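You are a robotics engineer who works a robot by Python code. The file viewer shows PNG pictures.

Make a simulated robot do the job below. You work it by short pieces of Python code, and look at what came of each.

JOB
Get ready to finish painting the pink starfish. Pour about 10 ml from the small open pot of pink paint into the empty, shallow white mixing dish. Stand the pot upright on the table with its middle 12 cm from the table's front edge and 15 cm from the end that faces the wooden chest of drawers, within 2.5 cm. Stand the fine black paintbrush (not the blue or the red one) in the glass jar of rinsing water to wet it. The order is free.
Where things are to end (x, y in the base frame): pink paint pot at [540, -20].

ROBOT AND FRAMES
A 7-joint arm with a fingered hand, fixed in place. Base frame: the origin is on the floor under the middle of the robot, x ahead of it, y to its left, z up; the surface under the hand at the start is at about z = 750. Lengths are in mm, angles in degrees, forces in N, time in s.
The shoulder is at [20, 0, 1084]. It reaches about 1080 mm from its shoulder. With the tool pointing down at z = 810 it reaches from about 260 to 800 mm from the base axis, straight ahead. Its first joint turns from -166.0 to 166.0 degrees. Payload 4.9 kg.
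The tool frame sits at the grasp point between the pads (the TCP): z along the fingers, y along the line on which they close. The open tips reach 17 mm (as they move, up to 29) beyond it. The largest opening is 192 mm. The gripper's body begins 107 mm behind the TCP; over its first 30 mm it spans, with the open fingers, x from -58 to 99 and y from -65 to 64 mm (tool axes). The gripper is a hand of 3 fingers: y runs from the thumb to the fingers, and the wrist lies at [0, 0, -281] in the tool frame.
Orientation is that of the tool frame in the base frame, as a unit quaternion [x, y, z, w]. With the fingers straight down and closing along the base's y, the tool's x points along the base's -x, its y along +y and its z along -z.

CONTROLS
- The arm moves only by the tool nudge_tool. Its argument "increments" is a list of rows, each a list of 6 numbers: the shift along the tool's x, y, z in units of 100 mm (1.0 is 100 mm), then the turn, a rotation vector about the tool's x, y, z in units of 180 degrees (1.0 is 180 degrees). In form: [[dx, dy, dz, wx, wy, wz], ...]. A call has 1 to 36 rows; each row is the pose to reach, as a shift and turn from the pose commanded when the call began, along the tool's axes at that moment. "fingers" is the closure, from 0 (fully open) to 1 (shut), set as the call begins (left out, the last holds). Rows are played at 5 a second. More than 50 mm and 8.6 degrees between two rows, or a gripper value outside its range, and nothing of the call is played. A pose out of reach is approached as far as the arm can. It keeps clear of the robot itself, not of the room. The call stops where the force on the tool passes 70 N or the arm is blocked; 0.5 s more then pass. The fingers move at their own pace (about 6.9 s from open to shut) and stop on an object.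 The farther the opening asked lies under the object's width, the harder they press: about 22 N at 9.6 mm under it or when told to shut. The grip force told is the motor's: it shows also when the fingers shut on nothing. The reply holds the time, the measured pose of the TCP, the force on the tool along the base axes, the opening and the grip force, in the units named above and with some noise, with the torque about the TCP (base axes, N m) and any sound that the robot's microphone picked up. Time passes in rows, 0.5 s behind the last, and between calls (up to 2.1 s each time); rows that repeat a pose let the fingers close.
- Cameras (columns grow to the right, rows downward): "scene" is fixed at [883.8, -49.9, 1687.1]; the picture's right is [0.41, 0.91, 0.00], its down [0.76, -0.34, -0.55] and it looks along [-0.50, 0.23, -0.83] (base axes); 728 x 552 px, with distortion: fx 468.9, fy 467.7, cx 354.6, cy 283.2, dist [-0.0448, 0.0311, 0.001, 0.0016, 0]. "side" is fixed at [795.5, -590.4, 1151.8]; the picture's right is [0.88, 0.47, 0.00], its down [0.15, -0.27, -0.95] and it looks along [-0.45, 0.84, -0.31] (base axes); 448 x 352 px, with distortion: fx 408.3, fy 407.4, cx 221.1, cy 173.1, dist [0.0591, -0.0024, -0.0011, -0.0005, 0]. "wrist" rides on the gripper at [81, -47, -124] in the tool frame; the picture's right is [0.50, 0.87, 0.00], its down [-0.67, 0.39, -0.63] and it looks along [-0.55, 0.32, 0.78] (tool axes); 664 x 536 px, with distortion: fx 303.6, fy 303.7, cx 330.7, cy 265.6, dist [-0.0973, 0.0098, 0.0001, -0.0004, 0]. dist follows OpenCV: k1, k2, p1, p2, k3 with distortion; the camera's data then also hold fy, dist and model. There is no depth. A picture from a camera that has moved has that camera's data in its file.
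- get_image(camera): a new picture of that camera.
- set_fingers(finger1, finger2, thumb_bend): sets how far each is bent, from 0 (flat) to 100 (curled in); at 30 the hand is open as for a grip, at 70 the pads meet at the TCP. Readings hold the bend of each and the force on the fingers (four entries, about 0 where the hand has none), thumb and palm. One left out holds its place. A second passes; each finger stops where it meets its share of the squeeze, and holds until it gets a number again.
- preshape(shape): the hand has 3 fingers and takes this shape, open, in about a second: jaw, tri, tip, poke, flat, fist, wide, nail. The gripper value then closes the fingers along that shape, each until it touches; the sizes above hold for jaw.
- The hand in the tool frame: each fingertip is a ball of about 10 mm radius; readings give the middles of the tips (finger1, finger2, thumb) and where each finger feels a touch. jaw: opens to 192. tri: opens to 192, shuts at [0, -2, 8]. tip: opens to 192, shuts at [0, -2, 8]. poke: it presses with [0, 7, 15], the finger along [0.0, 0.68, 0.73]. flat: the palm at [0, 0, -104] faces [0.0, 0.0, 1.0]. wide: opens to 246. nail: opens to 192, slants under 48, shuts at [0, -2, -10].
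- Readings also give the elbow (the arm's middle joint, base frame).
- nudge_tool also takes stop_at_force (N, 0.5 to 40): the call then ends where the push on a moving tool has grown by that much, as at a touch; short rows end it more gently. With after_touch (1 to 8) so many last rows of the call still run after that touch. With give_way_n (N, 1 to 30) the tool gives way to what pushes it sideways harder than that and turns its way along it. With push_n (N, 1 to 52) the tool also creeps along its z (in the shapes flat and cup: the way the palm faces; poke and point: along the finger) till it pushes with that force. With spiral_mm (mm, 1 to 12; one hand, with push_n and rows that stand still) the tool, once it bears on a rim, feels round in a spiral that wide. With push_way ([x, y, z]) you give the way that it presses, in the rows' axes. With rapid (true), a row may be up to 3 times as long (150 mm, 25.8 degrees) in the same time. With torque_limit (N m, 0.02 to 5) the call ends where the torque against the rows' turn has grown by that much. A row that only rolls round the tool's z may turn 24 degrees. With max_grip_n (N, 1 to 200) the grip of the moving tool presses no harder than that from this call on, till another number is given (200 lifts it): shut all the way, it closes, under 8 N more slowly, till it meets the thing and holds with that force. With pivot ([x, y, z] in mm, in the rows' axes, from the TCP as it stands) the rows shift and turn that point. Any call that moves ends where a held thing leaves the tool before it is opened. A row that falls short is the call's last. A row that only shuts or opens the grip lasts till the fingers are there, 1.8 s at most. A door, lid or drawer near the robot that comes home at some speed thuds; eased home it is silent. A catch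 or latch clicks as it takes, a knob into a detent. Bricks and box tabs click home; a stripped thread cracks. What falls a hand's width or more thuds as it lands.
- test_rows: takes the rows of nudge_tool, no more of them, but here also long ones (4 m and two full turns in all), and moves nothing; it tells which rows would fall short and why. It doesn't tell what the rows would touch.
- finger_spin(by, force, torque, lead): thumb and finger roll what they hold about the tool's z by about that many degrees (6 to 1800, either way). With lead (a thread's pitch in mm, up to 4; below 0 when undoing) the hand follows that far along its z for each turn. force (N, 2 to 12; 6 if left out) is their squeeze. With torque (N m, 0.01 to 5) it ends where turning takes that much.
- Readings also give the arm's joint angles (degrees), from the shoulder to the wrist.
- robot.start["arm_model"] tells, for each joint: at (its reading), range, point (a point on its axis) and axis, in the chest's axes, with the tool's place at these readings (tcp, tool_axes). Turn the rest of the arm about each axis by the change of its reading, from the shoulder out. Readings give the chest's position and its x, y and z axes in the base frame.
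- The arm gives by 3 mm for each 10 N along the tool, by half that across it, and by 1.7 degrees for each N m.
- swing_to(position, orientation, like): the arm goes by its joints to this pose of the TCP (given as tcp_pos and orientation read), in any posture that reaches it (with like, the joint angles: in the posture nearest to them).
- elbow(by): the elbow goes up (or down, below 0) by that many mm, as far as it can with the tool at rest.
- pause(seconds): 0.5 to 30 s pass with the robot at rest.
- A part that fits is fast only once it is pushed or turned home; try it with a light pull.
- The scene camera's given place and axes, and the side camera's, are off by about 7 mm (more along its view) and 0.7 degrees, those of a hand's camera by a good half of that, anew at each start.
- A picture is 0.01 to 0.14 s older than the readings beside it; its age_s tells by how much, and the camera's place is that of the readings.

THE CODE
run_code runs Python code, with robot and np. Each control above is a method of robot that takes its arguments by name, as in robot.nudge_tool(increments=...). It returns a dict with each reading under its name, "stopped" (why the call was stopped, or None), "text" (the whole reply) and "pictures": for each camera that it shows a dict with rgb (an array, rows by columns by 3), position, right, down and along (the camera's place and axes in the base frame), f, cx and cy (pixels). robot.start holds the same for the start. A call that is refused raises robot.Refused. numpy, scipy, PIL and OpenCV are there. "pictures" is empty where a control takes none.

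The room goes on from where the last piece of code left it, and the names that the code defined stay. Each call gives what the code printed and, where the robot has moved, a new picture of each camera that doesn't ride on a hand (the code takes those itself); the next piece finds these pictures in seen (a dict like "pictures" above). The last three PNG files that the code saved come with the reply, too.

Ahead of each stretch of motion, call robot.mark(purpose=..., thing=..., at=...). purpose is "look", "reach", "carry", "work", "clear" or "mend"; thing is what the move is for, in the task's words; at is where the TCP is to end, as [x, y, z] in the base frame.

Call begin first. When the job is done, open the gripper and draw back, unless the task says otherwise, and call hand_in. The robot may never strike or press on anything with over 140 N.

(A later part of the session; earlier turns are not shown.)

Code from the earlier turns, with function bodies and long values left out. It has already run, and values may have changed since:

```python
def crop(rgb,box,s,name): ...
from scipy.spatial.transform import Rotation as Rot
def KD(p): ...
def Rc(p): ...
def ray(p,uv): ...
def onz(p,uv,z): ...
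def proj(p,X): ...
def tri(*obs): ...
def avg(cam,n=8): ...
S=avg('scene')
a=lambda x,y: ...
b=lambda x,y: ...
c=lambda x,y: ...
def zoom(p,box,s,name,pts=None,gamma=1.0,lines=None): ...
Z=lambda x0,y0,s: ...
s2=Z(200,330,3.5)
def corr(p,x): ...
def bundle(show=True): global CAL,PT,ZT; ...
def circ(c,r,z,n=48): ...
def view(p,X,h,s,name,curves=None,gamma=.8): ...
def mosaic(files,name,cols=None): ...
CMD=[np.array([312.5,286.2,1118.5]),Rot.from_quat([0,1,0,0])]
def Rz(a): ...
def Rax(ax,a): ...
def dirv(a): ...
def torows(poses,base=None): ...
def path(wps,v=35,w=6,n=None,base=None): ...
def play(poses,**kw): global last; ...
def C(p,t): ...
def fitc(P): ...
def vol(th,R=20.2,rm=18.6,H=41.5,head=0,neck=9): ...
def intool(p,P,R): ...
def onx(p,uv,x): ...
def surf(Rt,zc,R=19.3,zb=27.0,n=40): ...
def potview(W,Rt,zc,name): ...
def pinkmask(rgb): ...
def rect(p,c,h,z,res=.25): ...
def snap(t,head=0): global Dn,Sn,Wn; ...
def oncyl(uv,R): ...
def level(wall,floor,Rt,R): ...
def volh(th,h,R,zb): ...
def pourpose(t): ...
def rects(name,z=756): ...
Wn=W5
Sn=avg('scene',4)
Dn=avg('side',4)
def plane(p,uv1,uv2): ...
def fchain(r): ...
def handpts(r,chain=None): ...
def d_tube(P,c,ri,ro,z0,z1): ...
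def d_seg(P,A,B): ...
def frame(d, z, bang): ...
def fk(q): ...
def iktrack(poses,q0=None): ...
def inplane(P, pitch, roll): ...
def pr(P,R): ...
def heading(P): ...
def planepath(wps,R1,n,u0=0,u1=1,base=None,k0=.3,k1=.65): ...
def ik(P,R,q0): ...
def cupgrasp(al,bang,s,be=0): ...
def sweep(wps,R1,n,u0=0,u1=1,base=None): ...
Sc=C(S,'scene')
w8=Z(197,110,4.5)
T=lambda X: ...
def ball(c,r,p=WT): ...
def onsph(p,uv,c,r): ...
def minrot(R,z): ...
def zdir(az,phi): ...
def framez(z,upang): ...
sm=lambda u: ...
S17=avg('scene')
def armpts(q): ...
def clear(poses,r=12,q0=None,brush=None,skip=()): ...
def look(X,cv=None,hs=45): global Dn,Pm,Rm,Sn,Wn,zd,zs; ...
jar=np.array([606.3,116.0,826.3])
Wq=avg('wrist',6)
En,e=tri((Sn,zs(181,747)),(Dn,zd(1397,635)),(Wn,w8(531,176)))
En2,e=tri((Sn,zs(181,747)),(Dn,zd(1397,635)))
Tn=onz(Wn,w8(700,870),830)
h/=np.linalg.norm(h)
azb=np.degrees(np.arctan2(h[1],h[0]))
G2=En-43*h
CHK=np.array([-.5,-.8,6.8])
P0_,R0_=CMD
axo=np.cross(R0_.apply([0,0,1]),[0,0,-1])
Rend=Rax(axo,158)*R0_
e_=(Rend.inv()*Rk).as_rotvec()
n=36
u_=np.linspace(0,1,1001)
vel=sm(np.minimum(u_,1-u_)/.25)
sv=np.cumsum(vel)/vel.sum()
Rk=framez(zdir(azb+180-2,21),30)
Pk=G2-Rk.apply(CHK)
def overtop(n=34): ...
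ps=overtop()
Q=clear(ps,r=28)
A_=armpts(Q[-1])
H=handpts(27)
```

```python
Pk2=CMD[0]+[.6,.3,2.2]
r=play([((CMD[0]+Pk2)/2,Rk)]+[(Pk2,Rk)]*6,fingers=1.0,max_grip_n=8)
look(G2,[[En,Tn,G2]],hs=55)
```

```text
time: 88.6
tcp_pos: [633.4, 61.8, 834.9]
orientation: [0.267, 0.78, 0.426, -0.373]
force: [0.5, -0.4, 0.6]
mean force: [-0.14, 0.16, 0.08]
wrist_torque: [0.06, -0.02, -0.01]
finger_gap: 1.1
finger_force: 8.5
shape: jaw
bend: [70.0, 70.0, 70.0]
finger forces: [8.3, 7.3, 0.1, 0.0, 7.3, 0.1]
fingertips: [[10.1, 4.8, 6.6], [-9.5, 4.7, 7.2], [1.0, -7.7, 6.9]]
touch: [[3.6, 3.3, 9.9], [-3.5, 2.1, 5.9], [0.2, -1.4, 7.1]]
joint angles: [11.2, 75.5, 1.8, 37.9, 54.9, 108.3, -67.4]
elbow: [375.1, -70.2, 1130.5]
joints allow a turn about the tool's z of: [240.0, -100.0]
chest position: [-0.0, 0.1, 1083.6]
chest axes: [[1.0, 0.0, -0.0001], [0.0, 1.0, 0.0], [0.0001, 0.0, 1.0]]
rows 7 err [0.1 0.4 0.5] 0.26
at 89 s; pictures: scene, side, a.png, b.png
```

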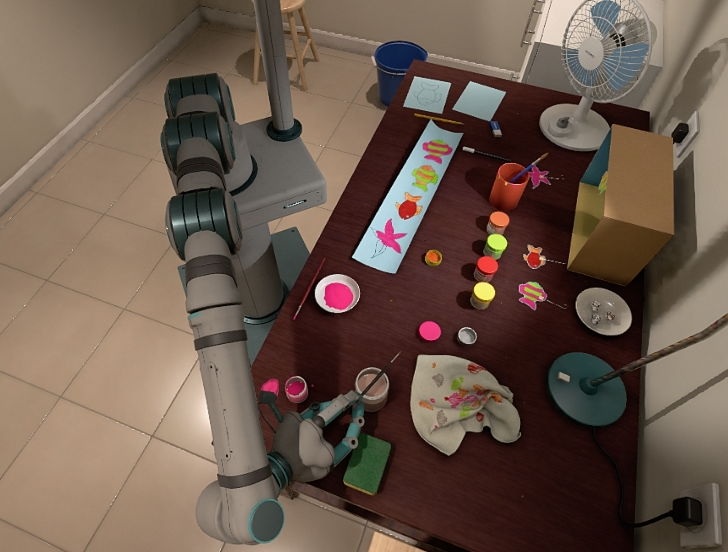

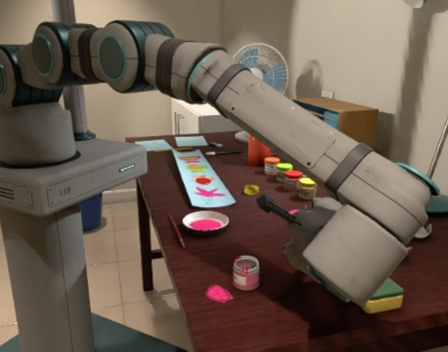

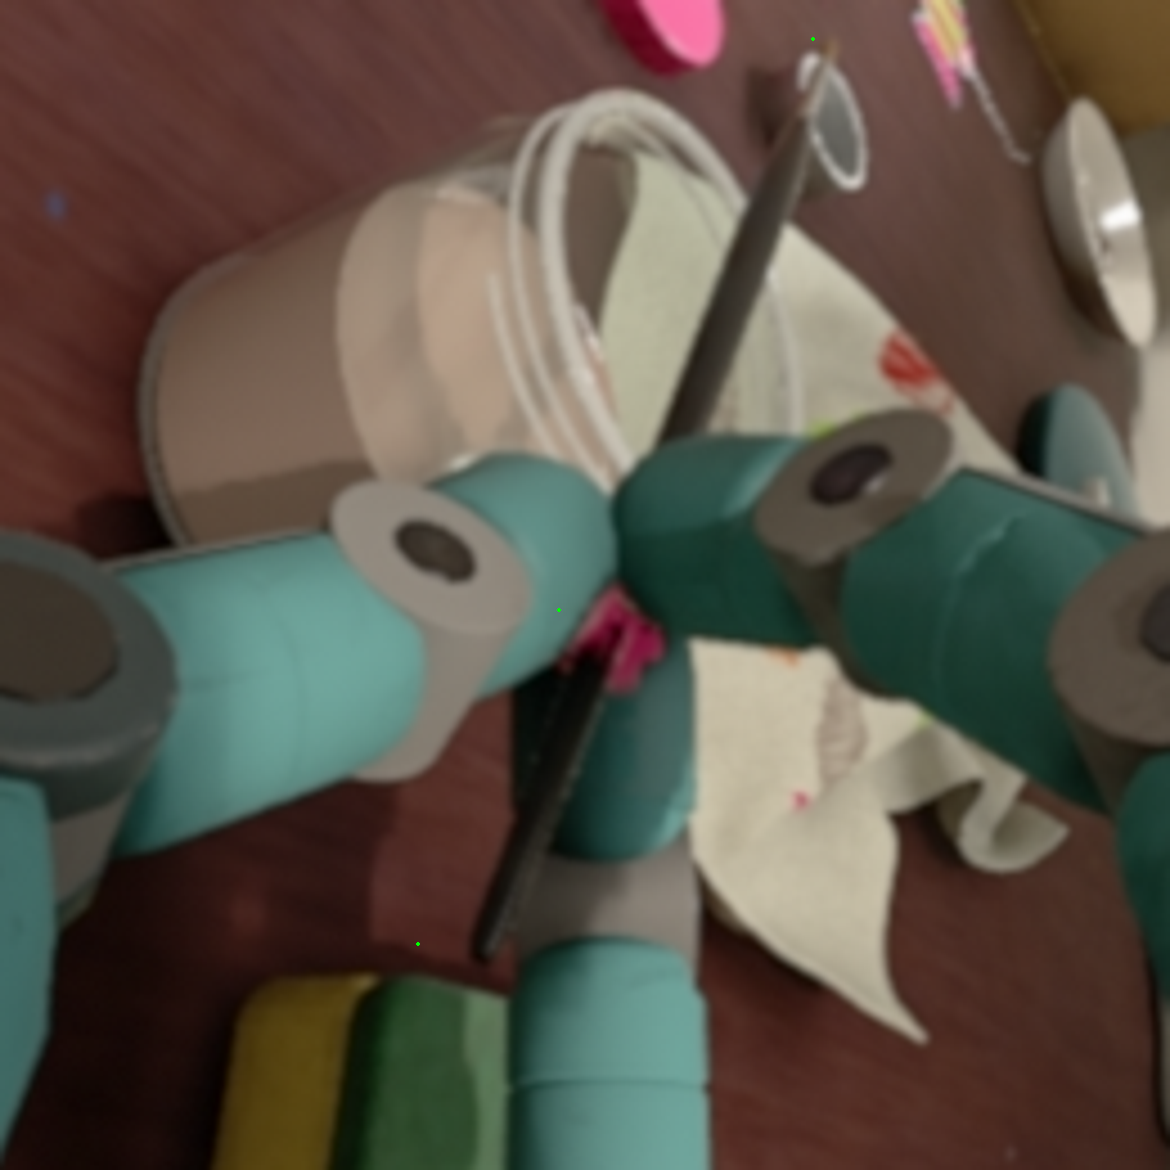

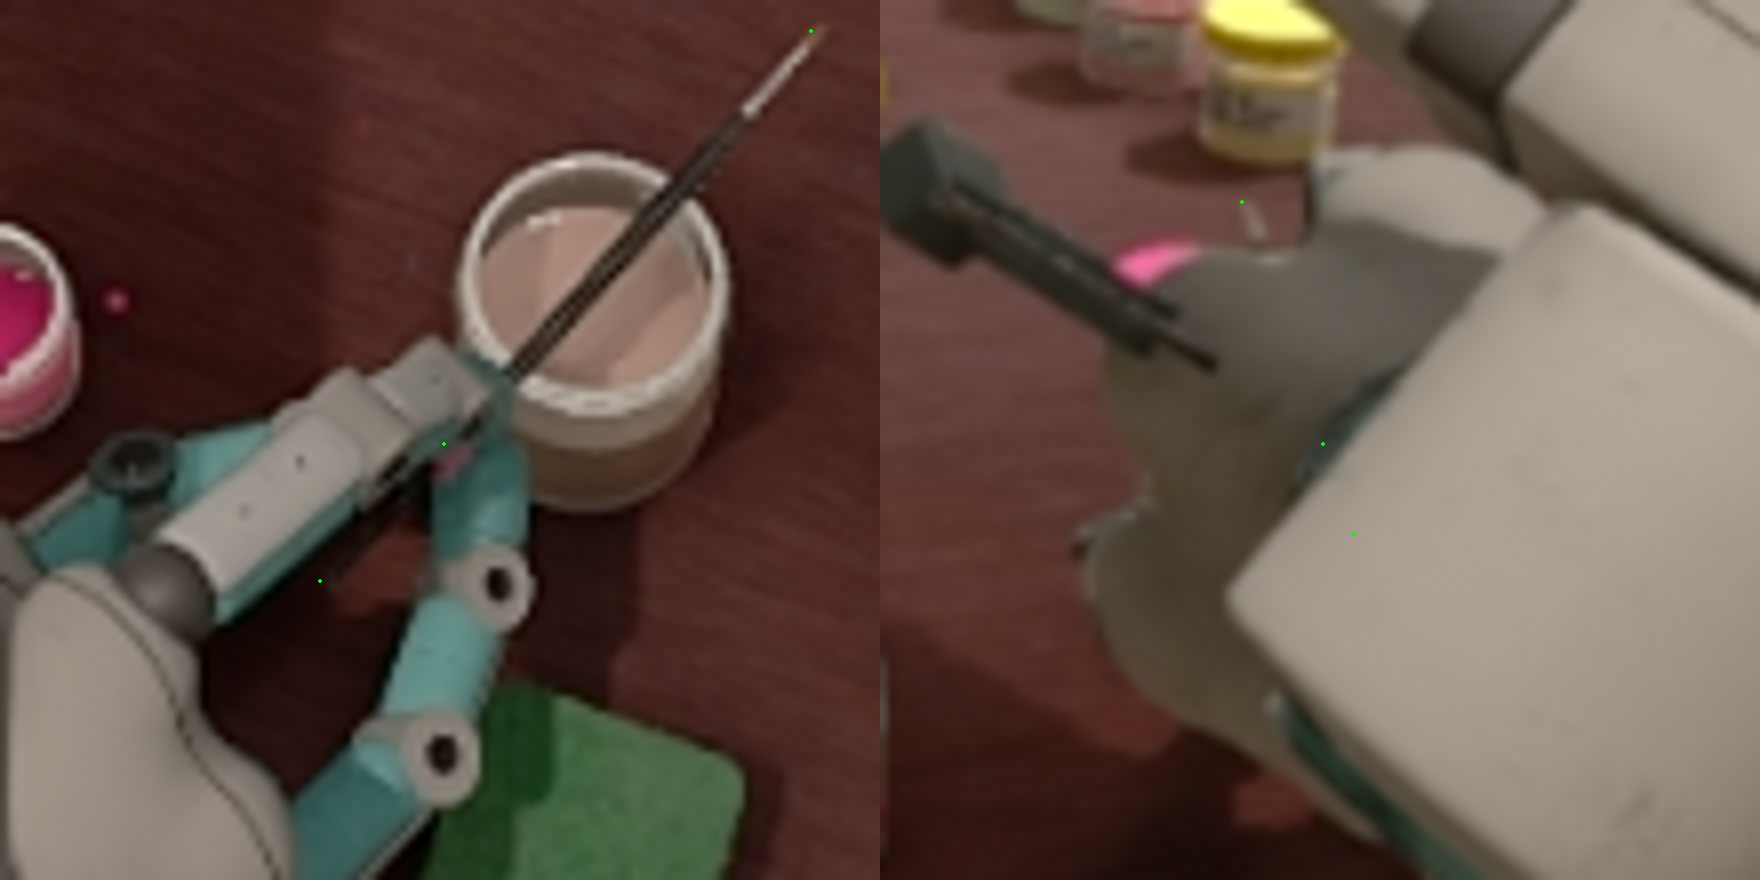

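```python
Rf=framez(zdir(azb+178,57),30);hb=dirv(azb-2)
tipF=jar-26*hb;tipF[2]=755.5;Pf=tipF-Rf.apply([0,0,148])
Ph=jar+8*hb+[0,0,16]-Rf.apply([0,0,148])
ps=sweep([CMD[0]+[0,0,55]+8*hb,Ph],Rf,16,u0=.2)
clear(ps[4:],brush=148);print([ (P+R.apply([0,0,148])).round().tolist() for P,R in ps[::2]])
t_=robot.test_rows(increments=torows(ps+[(Pf,Rf)]))['text'];assert t_.startswith('every'),t_
robot.mark(purpose='carry',thing='fine black paintbrush',at=Pf.tolist())
r=play(ps)
look(jar+[0,0,40],[circ(jar,30,826.5,16),[Ph+Rf.apply([0,0,148])]],hs=55)
zoom(Wn,(197,50,457,330),4,'a.png',pts=proj(Wn,circ(jar,30,826.5,16)),gamma=.8)
```

```text
{'jar': (-2.8, 0), 'cloth': (41.9, 0)}
[[580.0, 189.0, 782.0], [581.0, 188.0, 795.0], [583.0, 183.0, 812.0], [587.0, 174.0, 820.0], [592.0, 159.0, 824.0], [598.0, 141.0, 828.0], [605.0, 122.0, 837.0], [609.0, 110.0, 843.0]]
time: 92.3
tcp_pos: [640.7, 32.8, 966.1]
orientation: [0.308, 0.907, 0.215, -0.189]
force: [-0.5, 0.5, -0.3]
wrist_torque: [0.02, -0.02, 0.03]
finger_gap: 0.6
finger_force: 8.0
shape: jaw
bend: [70.0, 70.0, 70.0]
finger forces: [6.8, 7.1, 0.0, 0.1, 7.1, 0.0]
fingertips: [[10.1, 4.8, 6.6], [-8.4, 7.4, 6.4], [1.0, -7.7, 6.9]]
touch: [[3.7, 3.1, 8.8], [-1.8, 3.5, 7.3], [-0.4, 0.3, 6.8]]
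joint angles: [4.1, 42.4, 3.7, 60.1, 29.2, 90.1, -60.8]
elbow: [296.5, -19.3, 1313.3]
joints allow a turn about the tool's z of: [230.0, -110.0]
chest position: [-0.0, 0.1, 1083.6]
chest axes: [[1.0, 0.0, -0.0001], [0.0, 1.0, 0.0], [0.0001, 0.0, 1.0]]
rows 16 err [ 0.5 -1.3 -0.3] 0.28
at 92 s; pictures: scene, side, b.png, a.png
```

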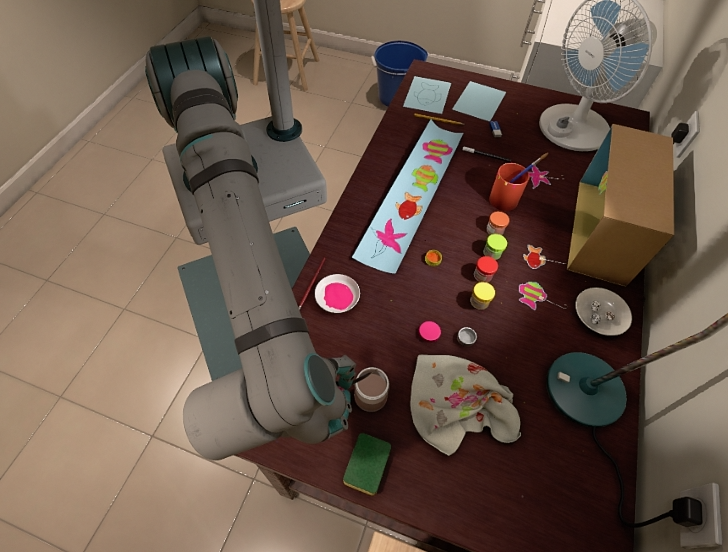

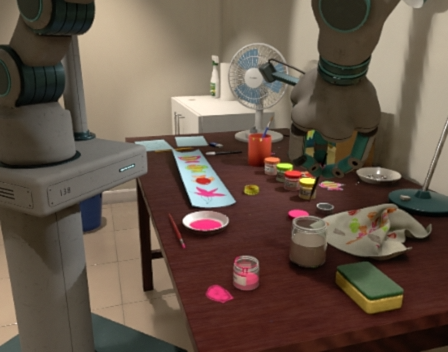

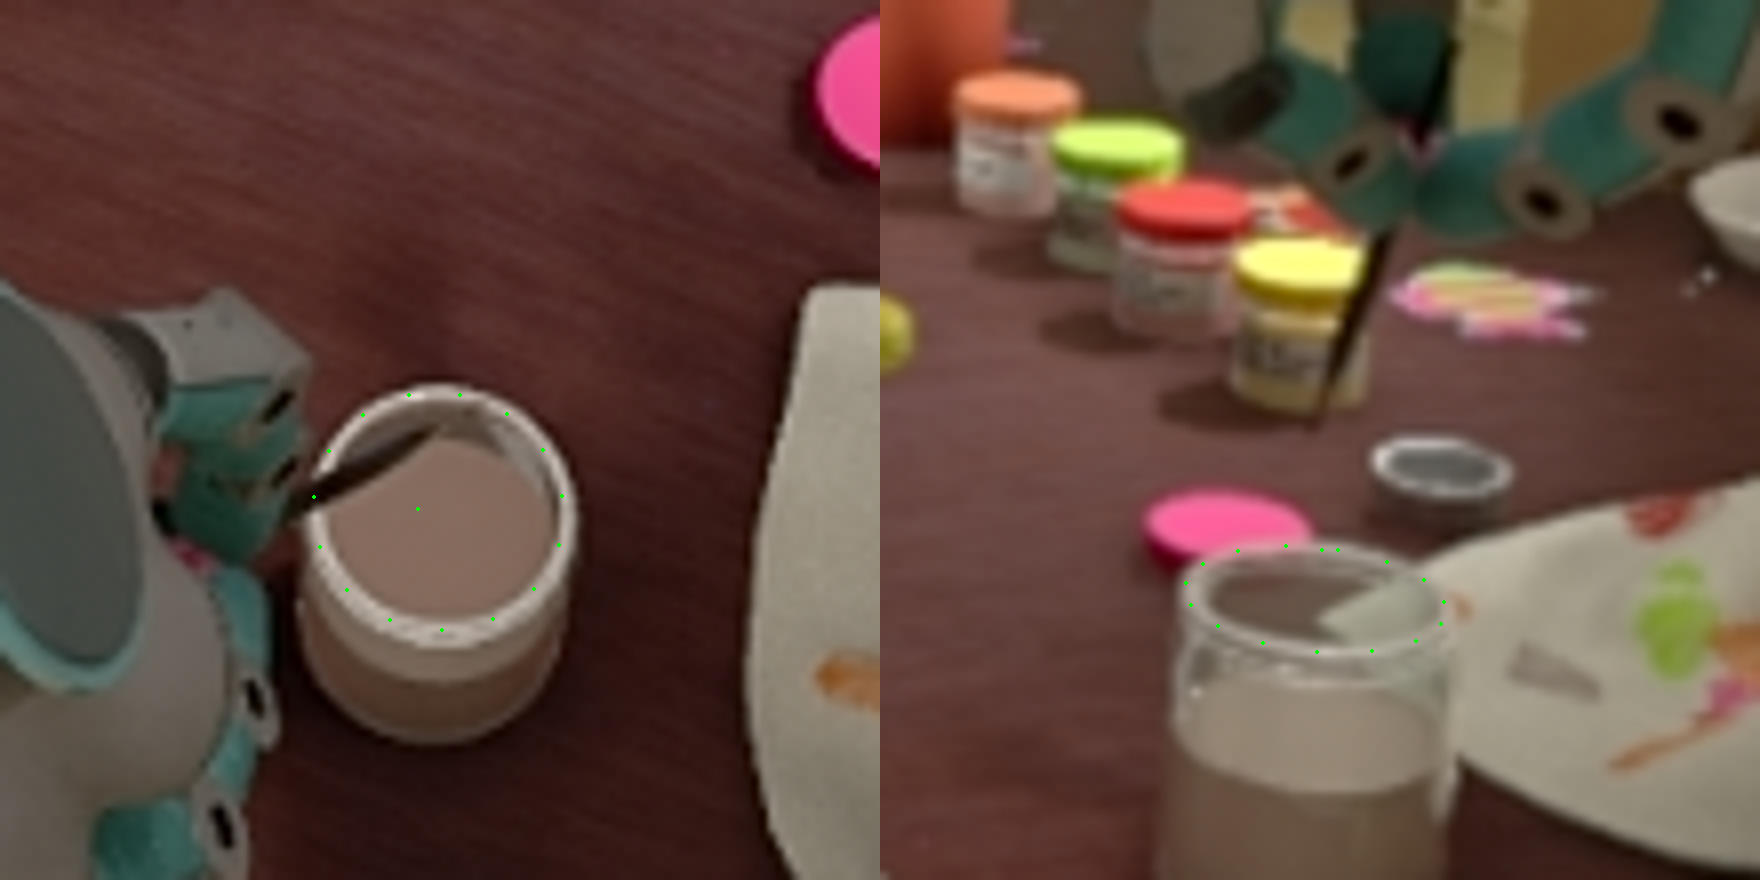

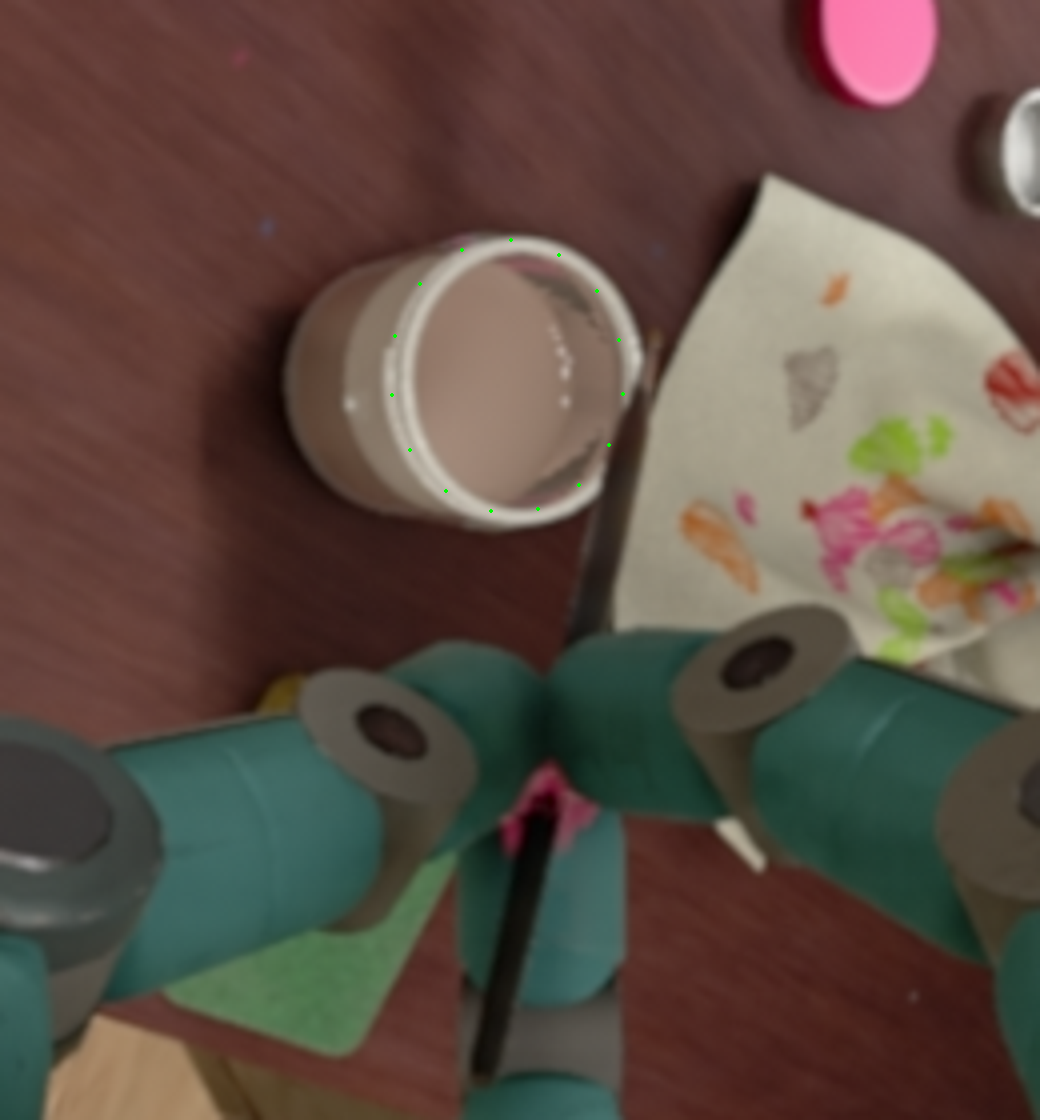

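```python
w9=Z(197,50,4)
Tn,e=tri((Sn,zs(482,406)),(Dn,zd(1310,432)),(Wn,w9(657,330)));print(Tn,e,T(Tn))
Tn2,e=tri((Sn,zs(482,406)),(Dn,zd(1310,432)));print(Tn2,e,T(Tn2))
gT=np.array([.5,1.8,7.3]);tT=T(Tn2);bT=(tT-gT)/np.linalg.norm(tT-gT);print(np.linalg.norm(tT-gT),np.degrees(np.arccos(bT[2])));tT=gT+141.5*bT
Wq=avg('wrist',4);print('change',np.abs(Wq['rgb']-Wn['rgb'])[130:320,315:365].max())
b0=CMD[1].apply(bT);b1=zdir(azb+178,55.5);ax=np.cross(b0,b1)
Rf=Rax(ax,np.degrees(np.arcsin(np.linalg.norm(ax))))*CMD[1]
tipF=jar-26*hb;tipF[2]=757.5;Pf=tipF-Rf.apply(tT)
tips=[jar+[0,0,14]-4*hb,jar+[0,0,-25]-8*hb,tipF]
tp_=sweep(tips,Rf,18,u1=.5,base=(CMD[0]+CMD[1].apply(tT),CMD[1]));ps=[(P-R.apply(tT),R) for P,R in tp_]
for P,R in ps:
    B=P+R.apply(tT-np.linspace(0,140,71)[:,None]*bT);H=handpts(10)
    print(B[0].round(),round(min(d_tube(B,jar,28,32,815,826.5).min(),d_tube(B,jar,30.5,33.5,750,815).min()),1),round((d_tube(P+R.apply(H[:,:3]),jar,0,33,750,826.5)-H[:,3]).min()))
print(robot.test_rows(increments=torows(ps))['text'])
```

```text
[599.5 130.1 863.4] [1.2, 1.2, 2.1] [ 28.   15.4 143.9]
[599.2 129.1 862.6] [0.2, 0.2] [ 27.4  14.2 144. ]
139.89988990959205 12.239387809505931
change 4.333333333333343
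[599. 131. 861.] 36.3 133
[600. 129. 859.] 35.1 132
[602. 125. 854.] 32.9 131
[604. 122. 848.] 30.7 129
[605. 120. 841.] 28.0 124
[605. 120. 833.] 24.8 119
[604. 120. 826.] 23.2 112
[604. 121. 817.] 22.4 105
[604. 122. 809.] 18.9 97
[603. 123. 802.] 15.5 90
[603. 125. 794.] 12.5 82
[602. 127. 787.] 10.2 74
[601. 130. 779.] 8.4 66
[599. 133. 772.] 7.1 58
[598. 136. 765.] 6.2 51
[597. 139. 760.] 5.6 45
[596. 140. 758.] 4.7 43
[596. 140. 758.] 4.5 42
every row is in reach
fingertips at the last pose, as now bent (base frame): [[621.0, 73.0, 879.0], [637.0, 64.0, 873.0], [621.0, 58.0, 873.0]]
at 92 s; pictures: scene, side
```

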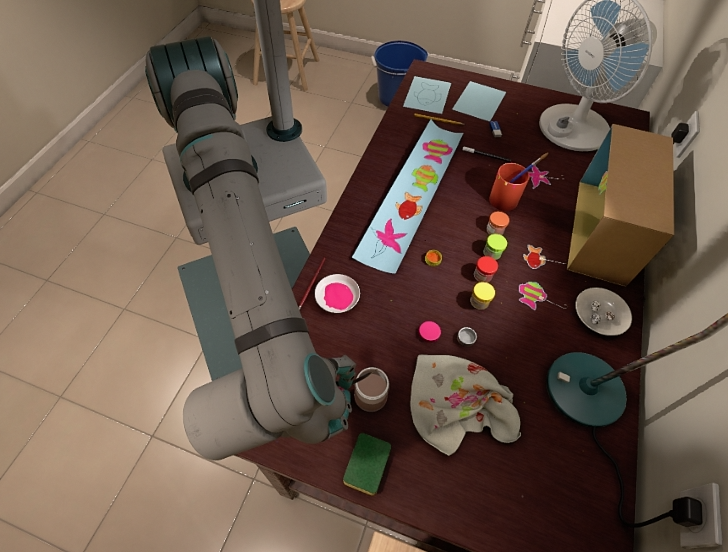

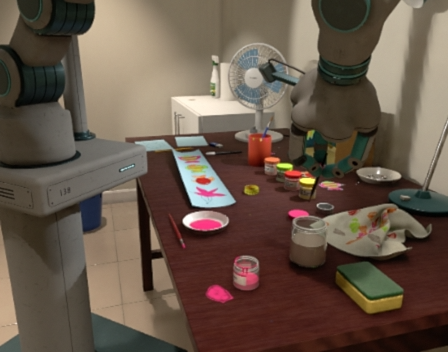

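```python
robot.mark(purpose='carry',thing='fine black paintbrush',at=Pf.tolist())
r=play(ps)
look(jar,[circ(jar,30,826.5,16),[tipF]],hs=55)
```

```text
time: 96.0
tcp_pos: [627.9, 60.7, 881.4]
orientation: [0.316, 0.929, 0.152, -0.121]
force: [0.1, -0.3, 0.0]
wrist_torque: [-0.03, -0.01, 0.0]
finger_gap: 0.6
finger_force: 7.9
shape: jaw
bend: [70.0, 70.0, 70.0]
finger forces: [6.1, 6.5, 0.1, 0.0, 7.6, 0.1]
fingertips: [[10.1, 4.8, 6.6], [-8.8, 5.2, 6.5], [1.0, -7.7, 6.9]]
touch: [[3.3, 2.5, 9.3], [-2.8, 2.7, 5.8], [-0.3, -1.7, 7.1]]
joint angles: [-2.1, 35.9, 10.0, 72.1, 22.6, 70.5, -59.5]
elbow: [284.7, 9.5, 1327.4]
joints allow a turn about the tool's z of: [230.0, -110.0]
chest position: [-0.0, 0.1, 1083.6]
chest axes: [[1.0, 0.0, -0.0001], [0.0, 1.0, 0.0], [0.0001, 0.0, 1.0]]
rows 18 err [ 0.7 -1.   1.1] 0.27
at 96 s; pictures: scene, side, a.png, b.png
```

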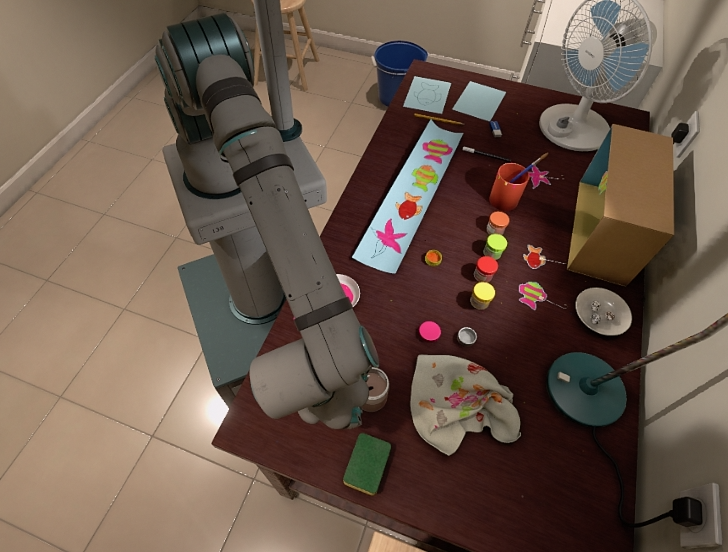

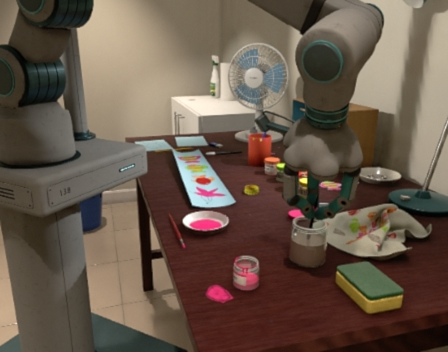

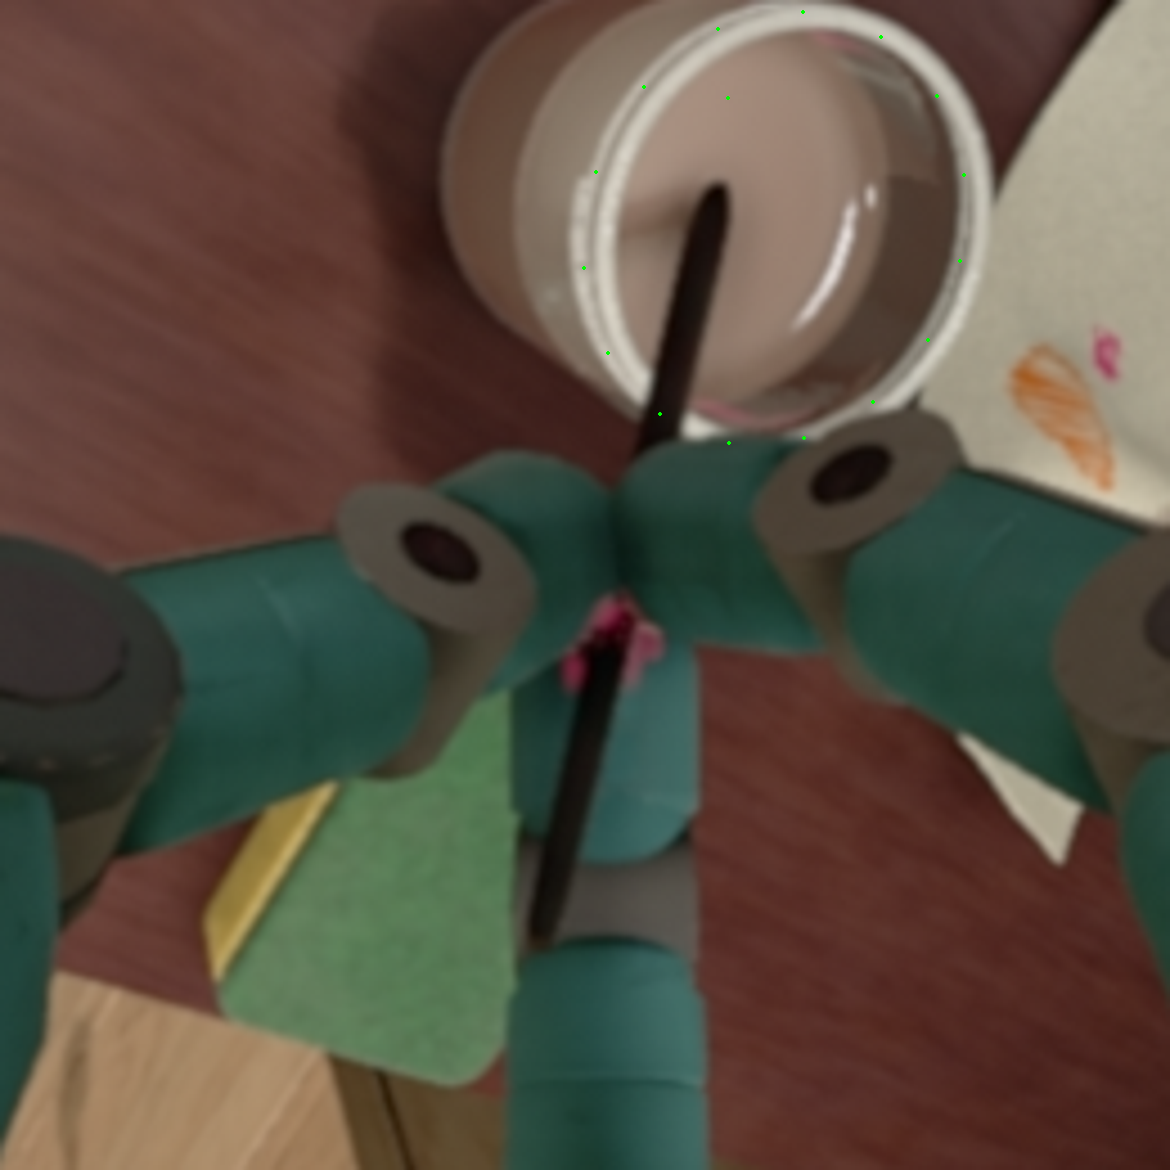

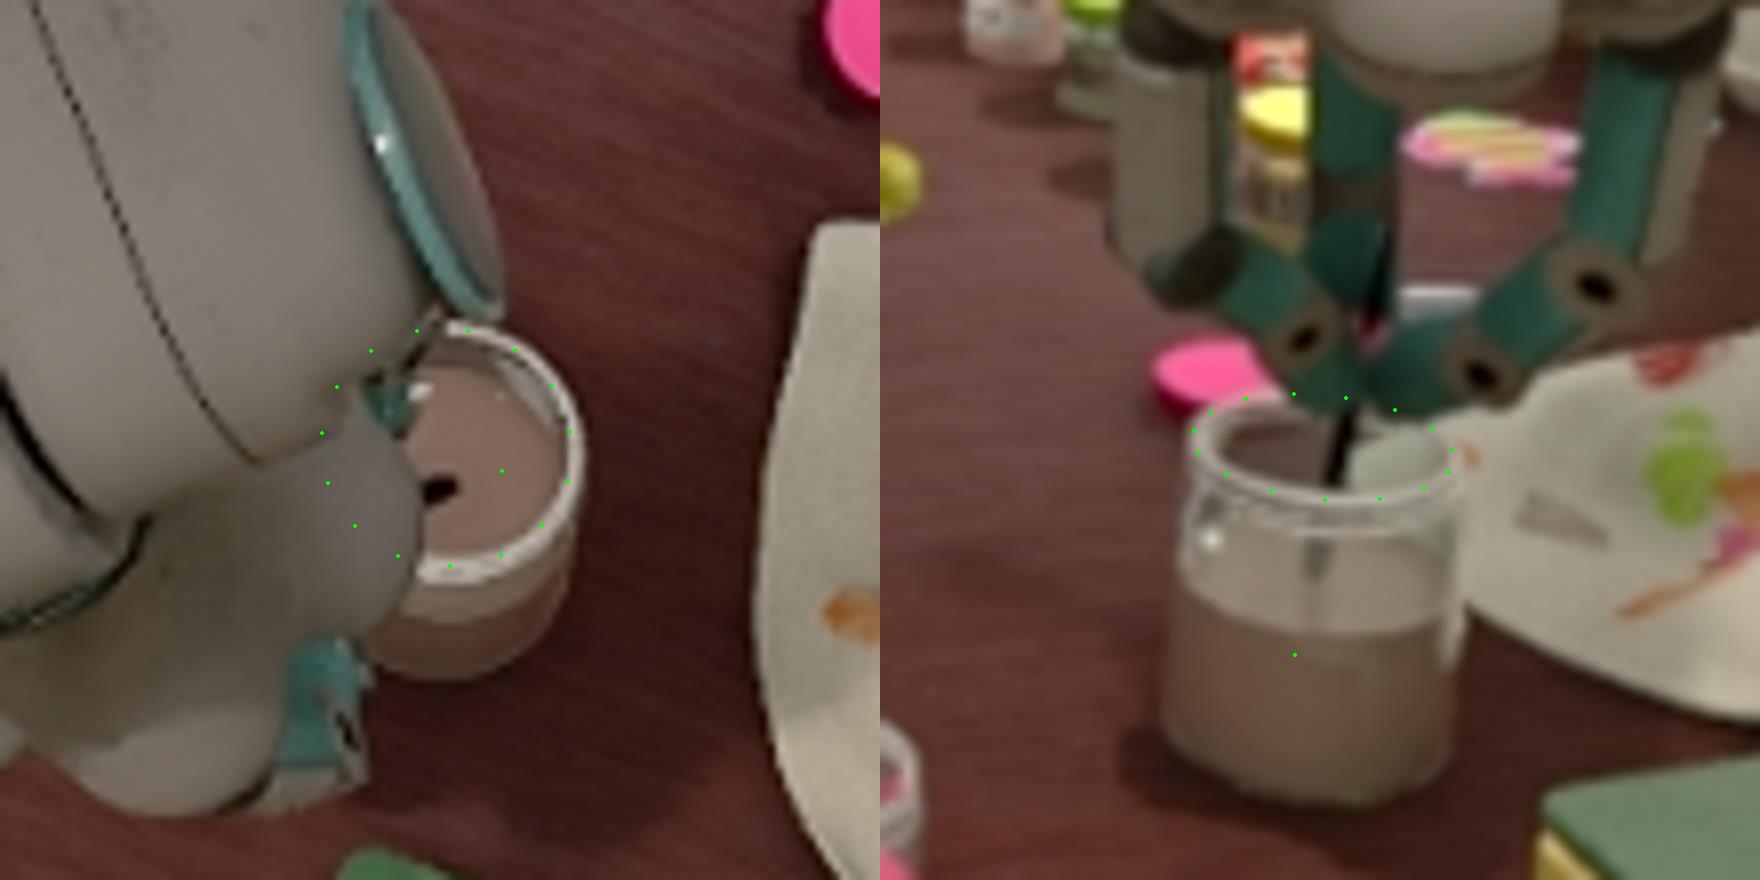

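```python
Pr=CMD[0]+[0,0,-4]+2*hb
robot.mark(purpose='clear',thing='fine black paintbrush',at=Pr.tolist())
r=play([((CMD[0]+Pr)/2,Rf)]+[(Pr,Rf)]*4,fingers=0.8)
look(jar,[circ(jar,30,826.5,16),[tipF]],hs=55)
```

```text
time: 97.1
tcp_pos: [628.3, 58.7, 876.8]
orientation: [0.316, 0.929, 0.152, -0.121]
force: [-0.1, 0.3, -0.7]
mean force: [0.3, -0.06, -0.17]
wrist_torque: [0.0, -0.02, -0.02]
finger_gap: 36.8
finger_force: 0.0
shape: jaw
bend: [62.0, 62.0, 62.0]
finger forces: [0.1, 0.0, 0.1, 0.1, 0.0, 0.0]
fingertips: [[24.7, 13.9, 7.8], [-24.9, 14.8, 8.2], [-0.1, -28.6, 8.9]]
joint angles: [-2.0, 36.3, 10.2, 71.9, 22.6, 70.3, -59.7]
elbow: [286.8, 7.6, 1328.6]
joints allow a turn about the tool's z of: [230.0, -110.0]
chest position: [-0.0, 0.1, 1083.6]
chest axes: [[1.0, 0.0, -0.0001], [0.0, 1.0, 0.0], [0.0001, 0.0, 1.0]]
rows 5 err [ 0.3 -1.2  0.5] 0.27
at 97 s; pictures: scene, side, a.png, b.png
```

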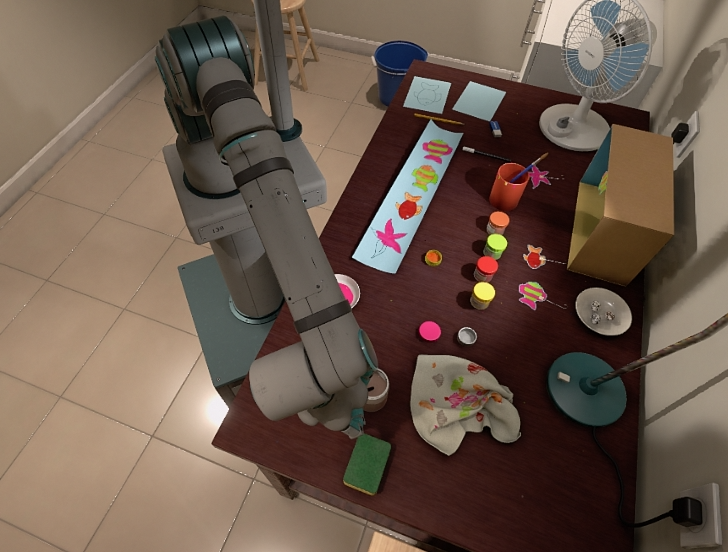

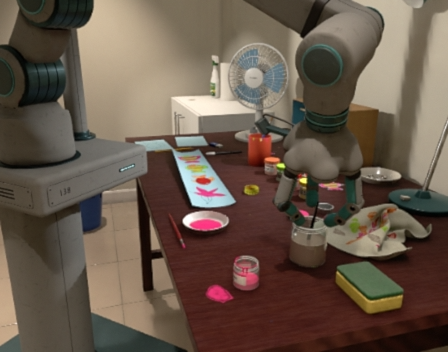

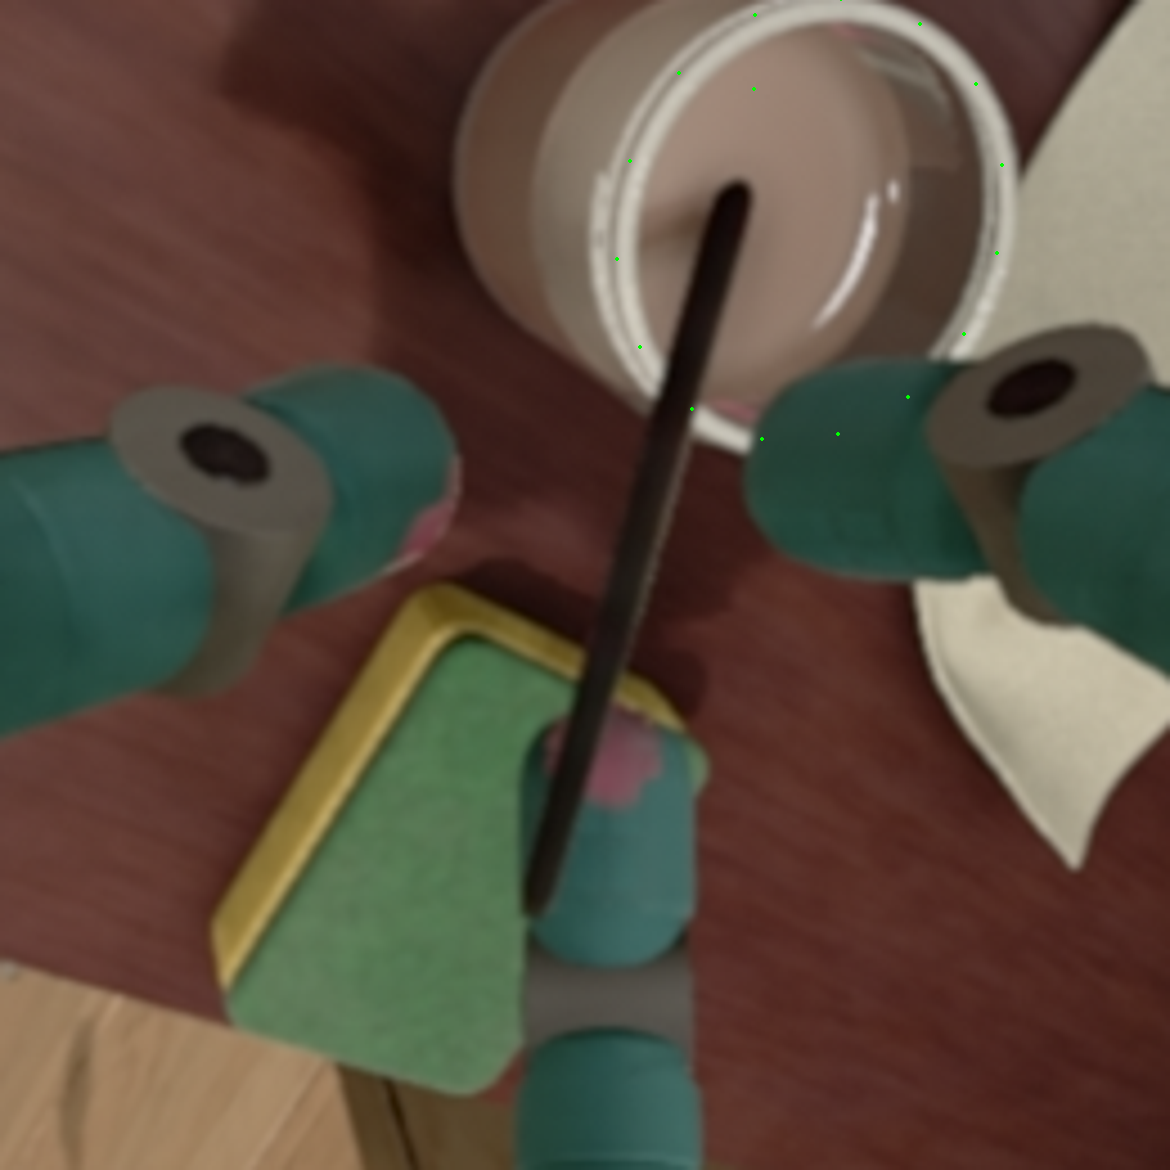

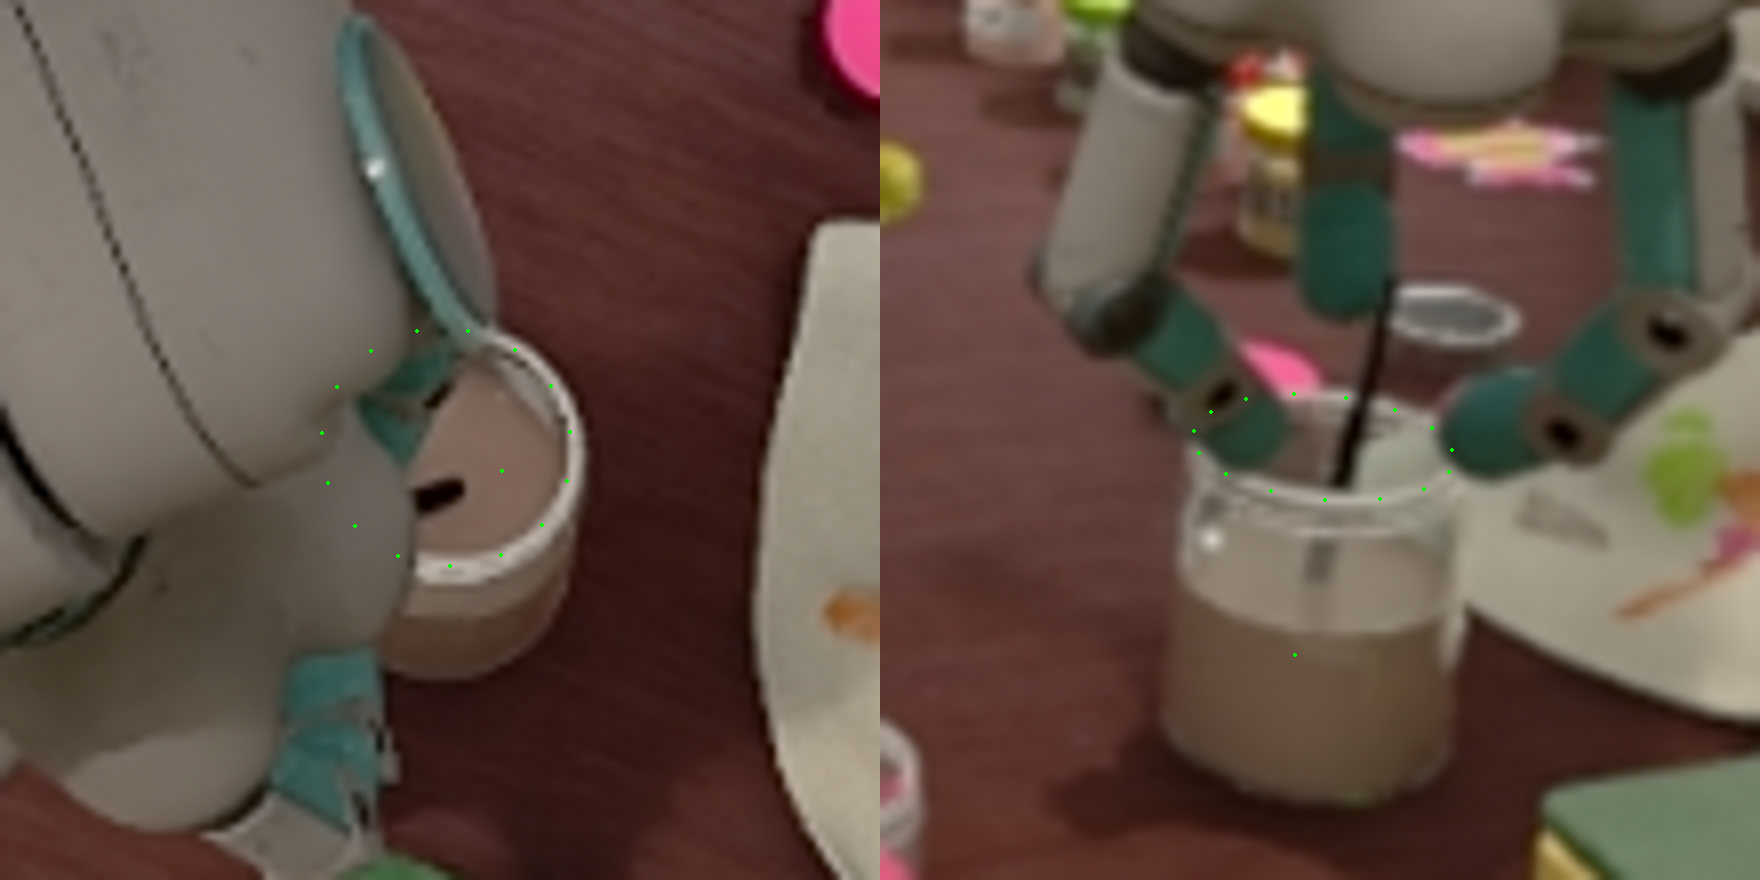

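```python
Pe=np.array([620,25,1050.])
ps=path([(CMD[0]-55*b1,Rf),(Pe,Rf)],n=16)
t_=robot.test_rows(increments=torows(ps))['text'];assert t_.startswith('every'),t_
robot.mark(purpose='clear',thing='fine black paintbrush',at=Pe.tolist())
r=play(ps,fingers=0.0)
We=C(avg('wrist',6),'wrist');De=C(avg('side',6),'side');Se=C(avg('scene',6),'scene')
zoom(We,(0,0,664,536),1.8,'a.png',pts=proj(We,circ([540,-20],20.5,795.5,16)),gamma=.8)
zoom(De,(150,110,420,330),4.5,'b.png',pts=proj(De,circ([540,-20],22,750.5,16)),gamma=.8)
zoom(S,(230,110,580,500),2,'t0.bmp',gamma=.8);zoom(Se,(230,110,580,500),2,'t1.bmp',gamma=.8);mosaic(['t0.bmp','t1.bmp'],'c.png')
c0=onz(Sc,s2(42,398),750.5);ef=onz(Sc,s2(245,0),750.5)-c0;ee=onz(Sc,s2(940,770),750.5)-c0
pp_=onz(C(S17,'scene'),(296.5,386.5),795.5);print(pp_,[abs(np.cross(e/np.linalg.norm(e),pp_-c0)[2]) for e in (ef,ee)])
```

```text
time: 100.5
tcp_pos: [619.9, 26.3, 1049.8]
orientation: [0.317, 0.929, 0.152, -0.12]
force: [-0.4, 0.6, 0.4]
wrist_torque: [0.01, 0.02, 0.01]
finger_gap: 190.8
finger_force: 0.1
shape: jaw
bend: [30.0, 30.0, 29.0]
finger forces: [0.0, 0.0, 0.0, 0.0, 0.0, 0.0]
fingertips: [[92.1, 52.8, 7.2], [-91.4, 51.8, 8.1], [0.3, -106.7, 6.6]]
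joint angles: [1.1, 29.2, 3.8, 67.5, 20.8, 87.9, -55.7]
elbow: [239.1, -4.9, 1370.6]
joints allow a turn about the tool's z of: [220.0, -110.0]
chest position: [-0.0, 0.1, 1083.6]
chest axes: [[1.0, 0.0, -0.0001], [0.0, 1.0, 0.0], [0.0001, 0.0, 1.0]]
rows 16 err [-0.1  1.3 -0.2] 0.18
[543.6 -16.6 795.5] [np.float64(120.28580733380166), np.float64(152.21296981694053)]
at 101 s; pictures: scene, side, a.png, b.png, c.png
```

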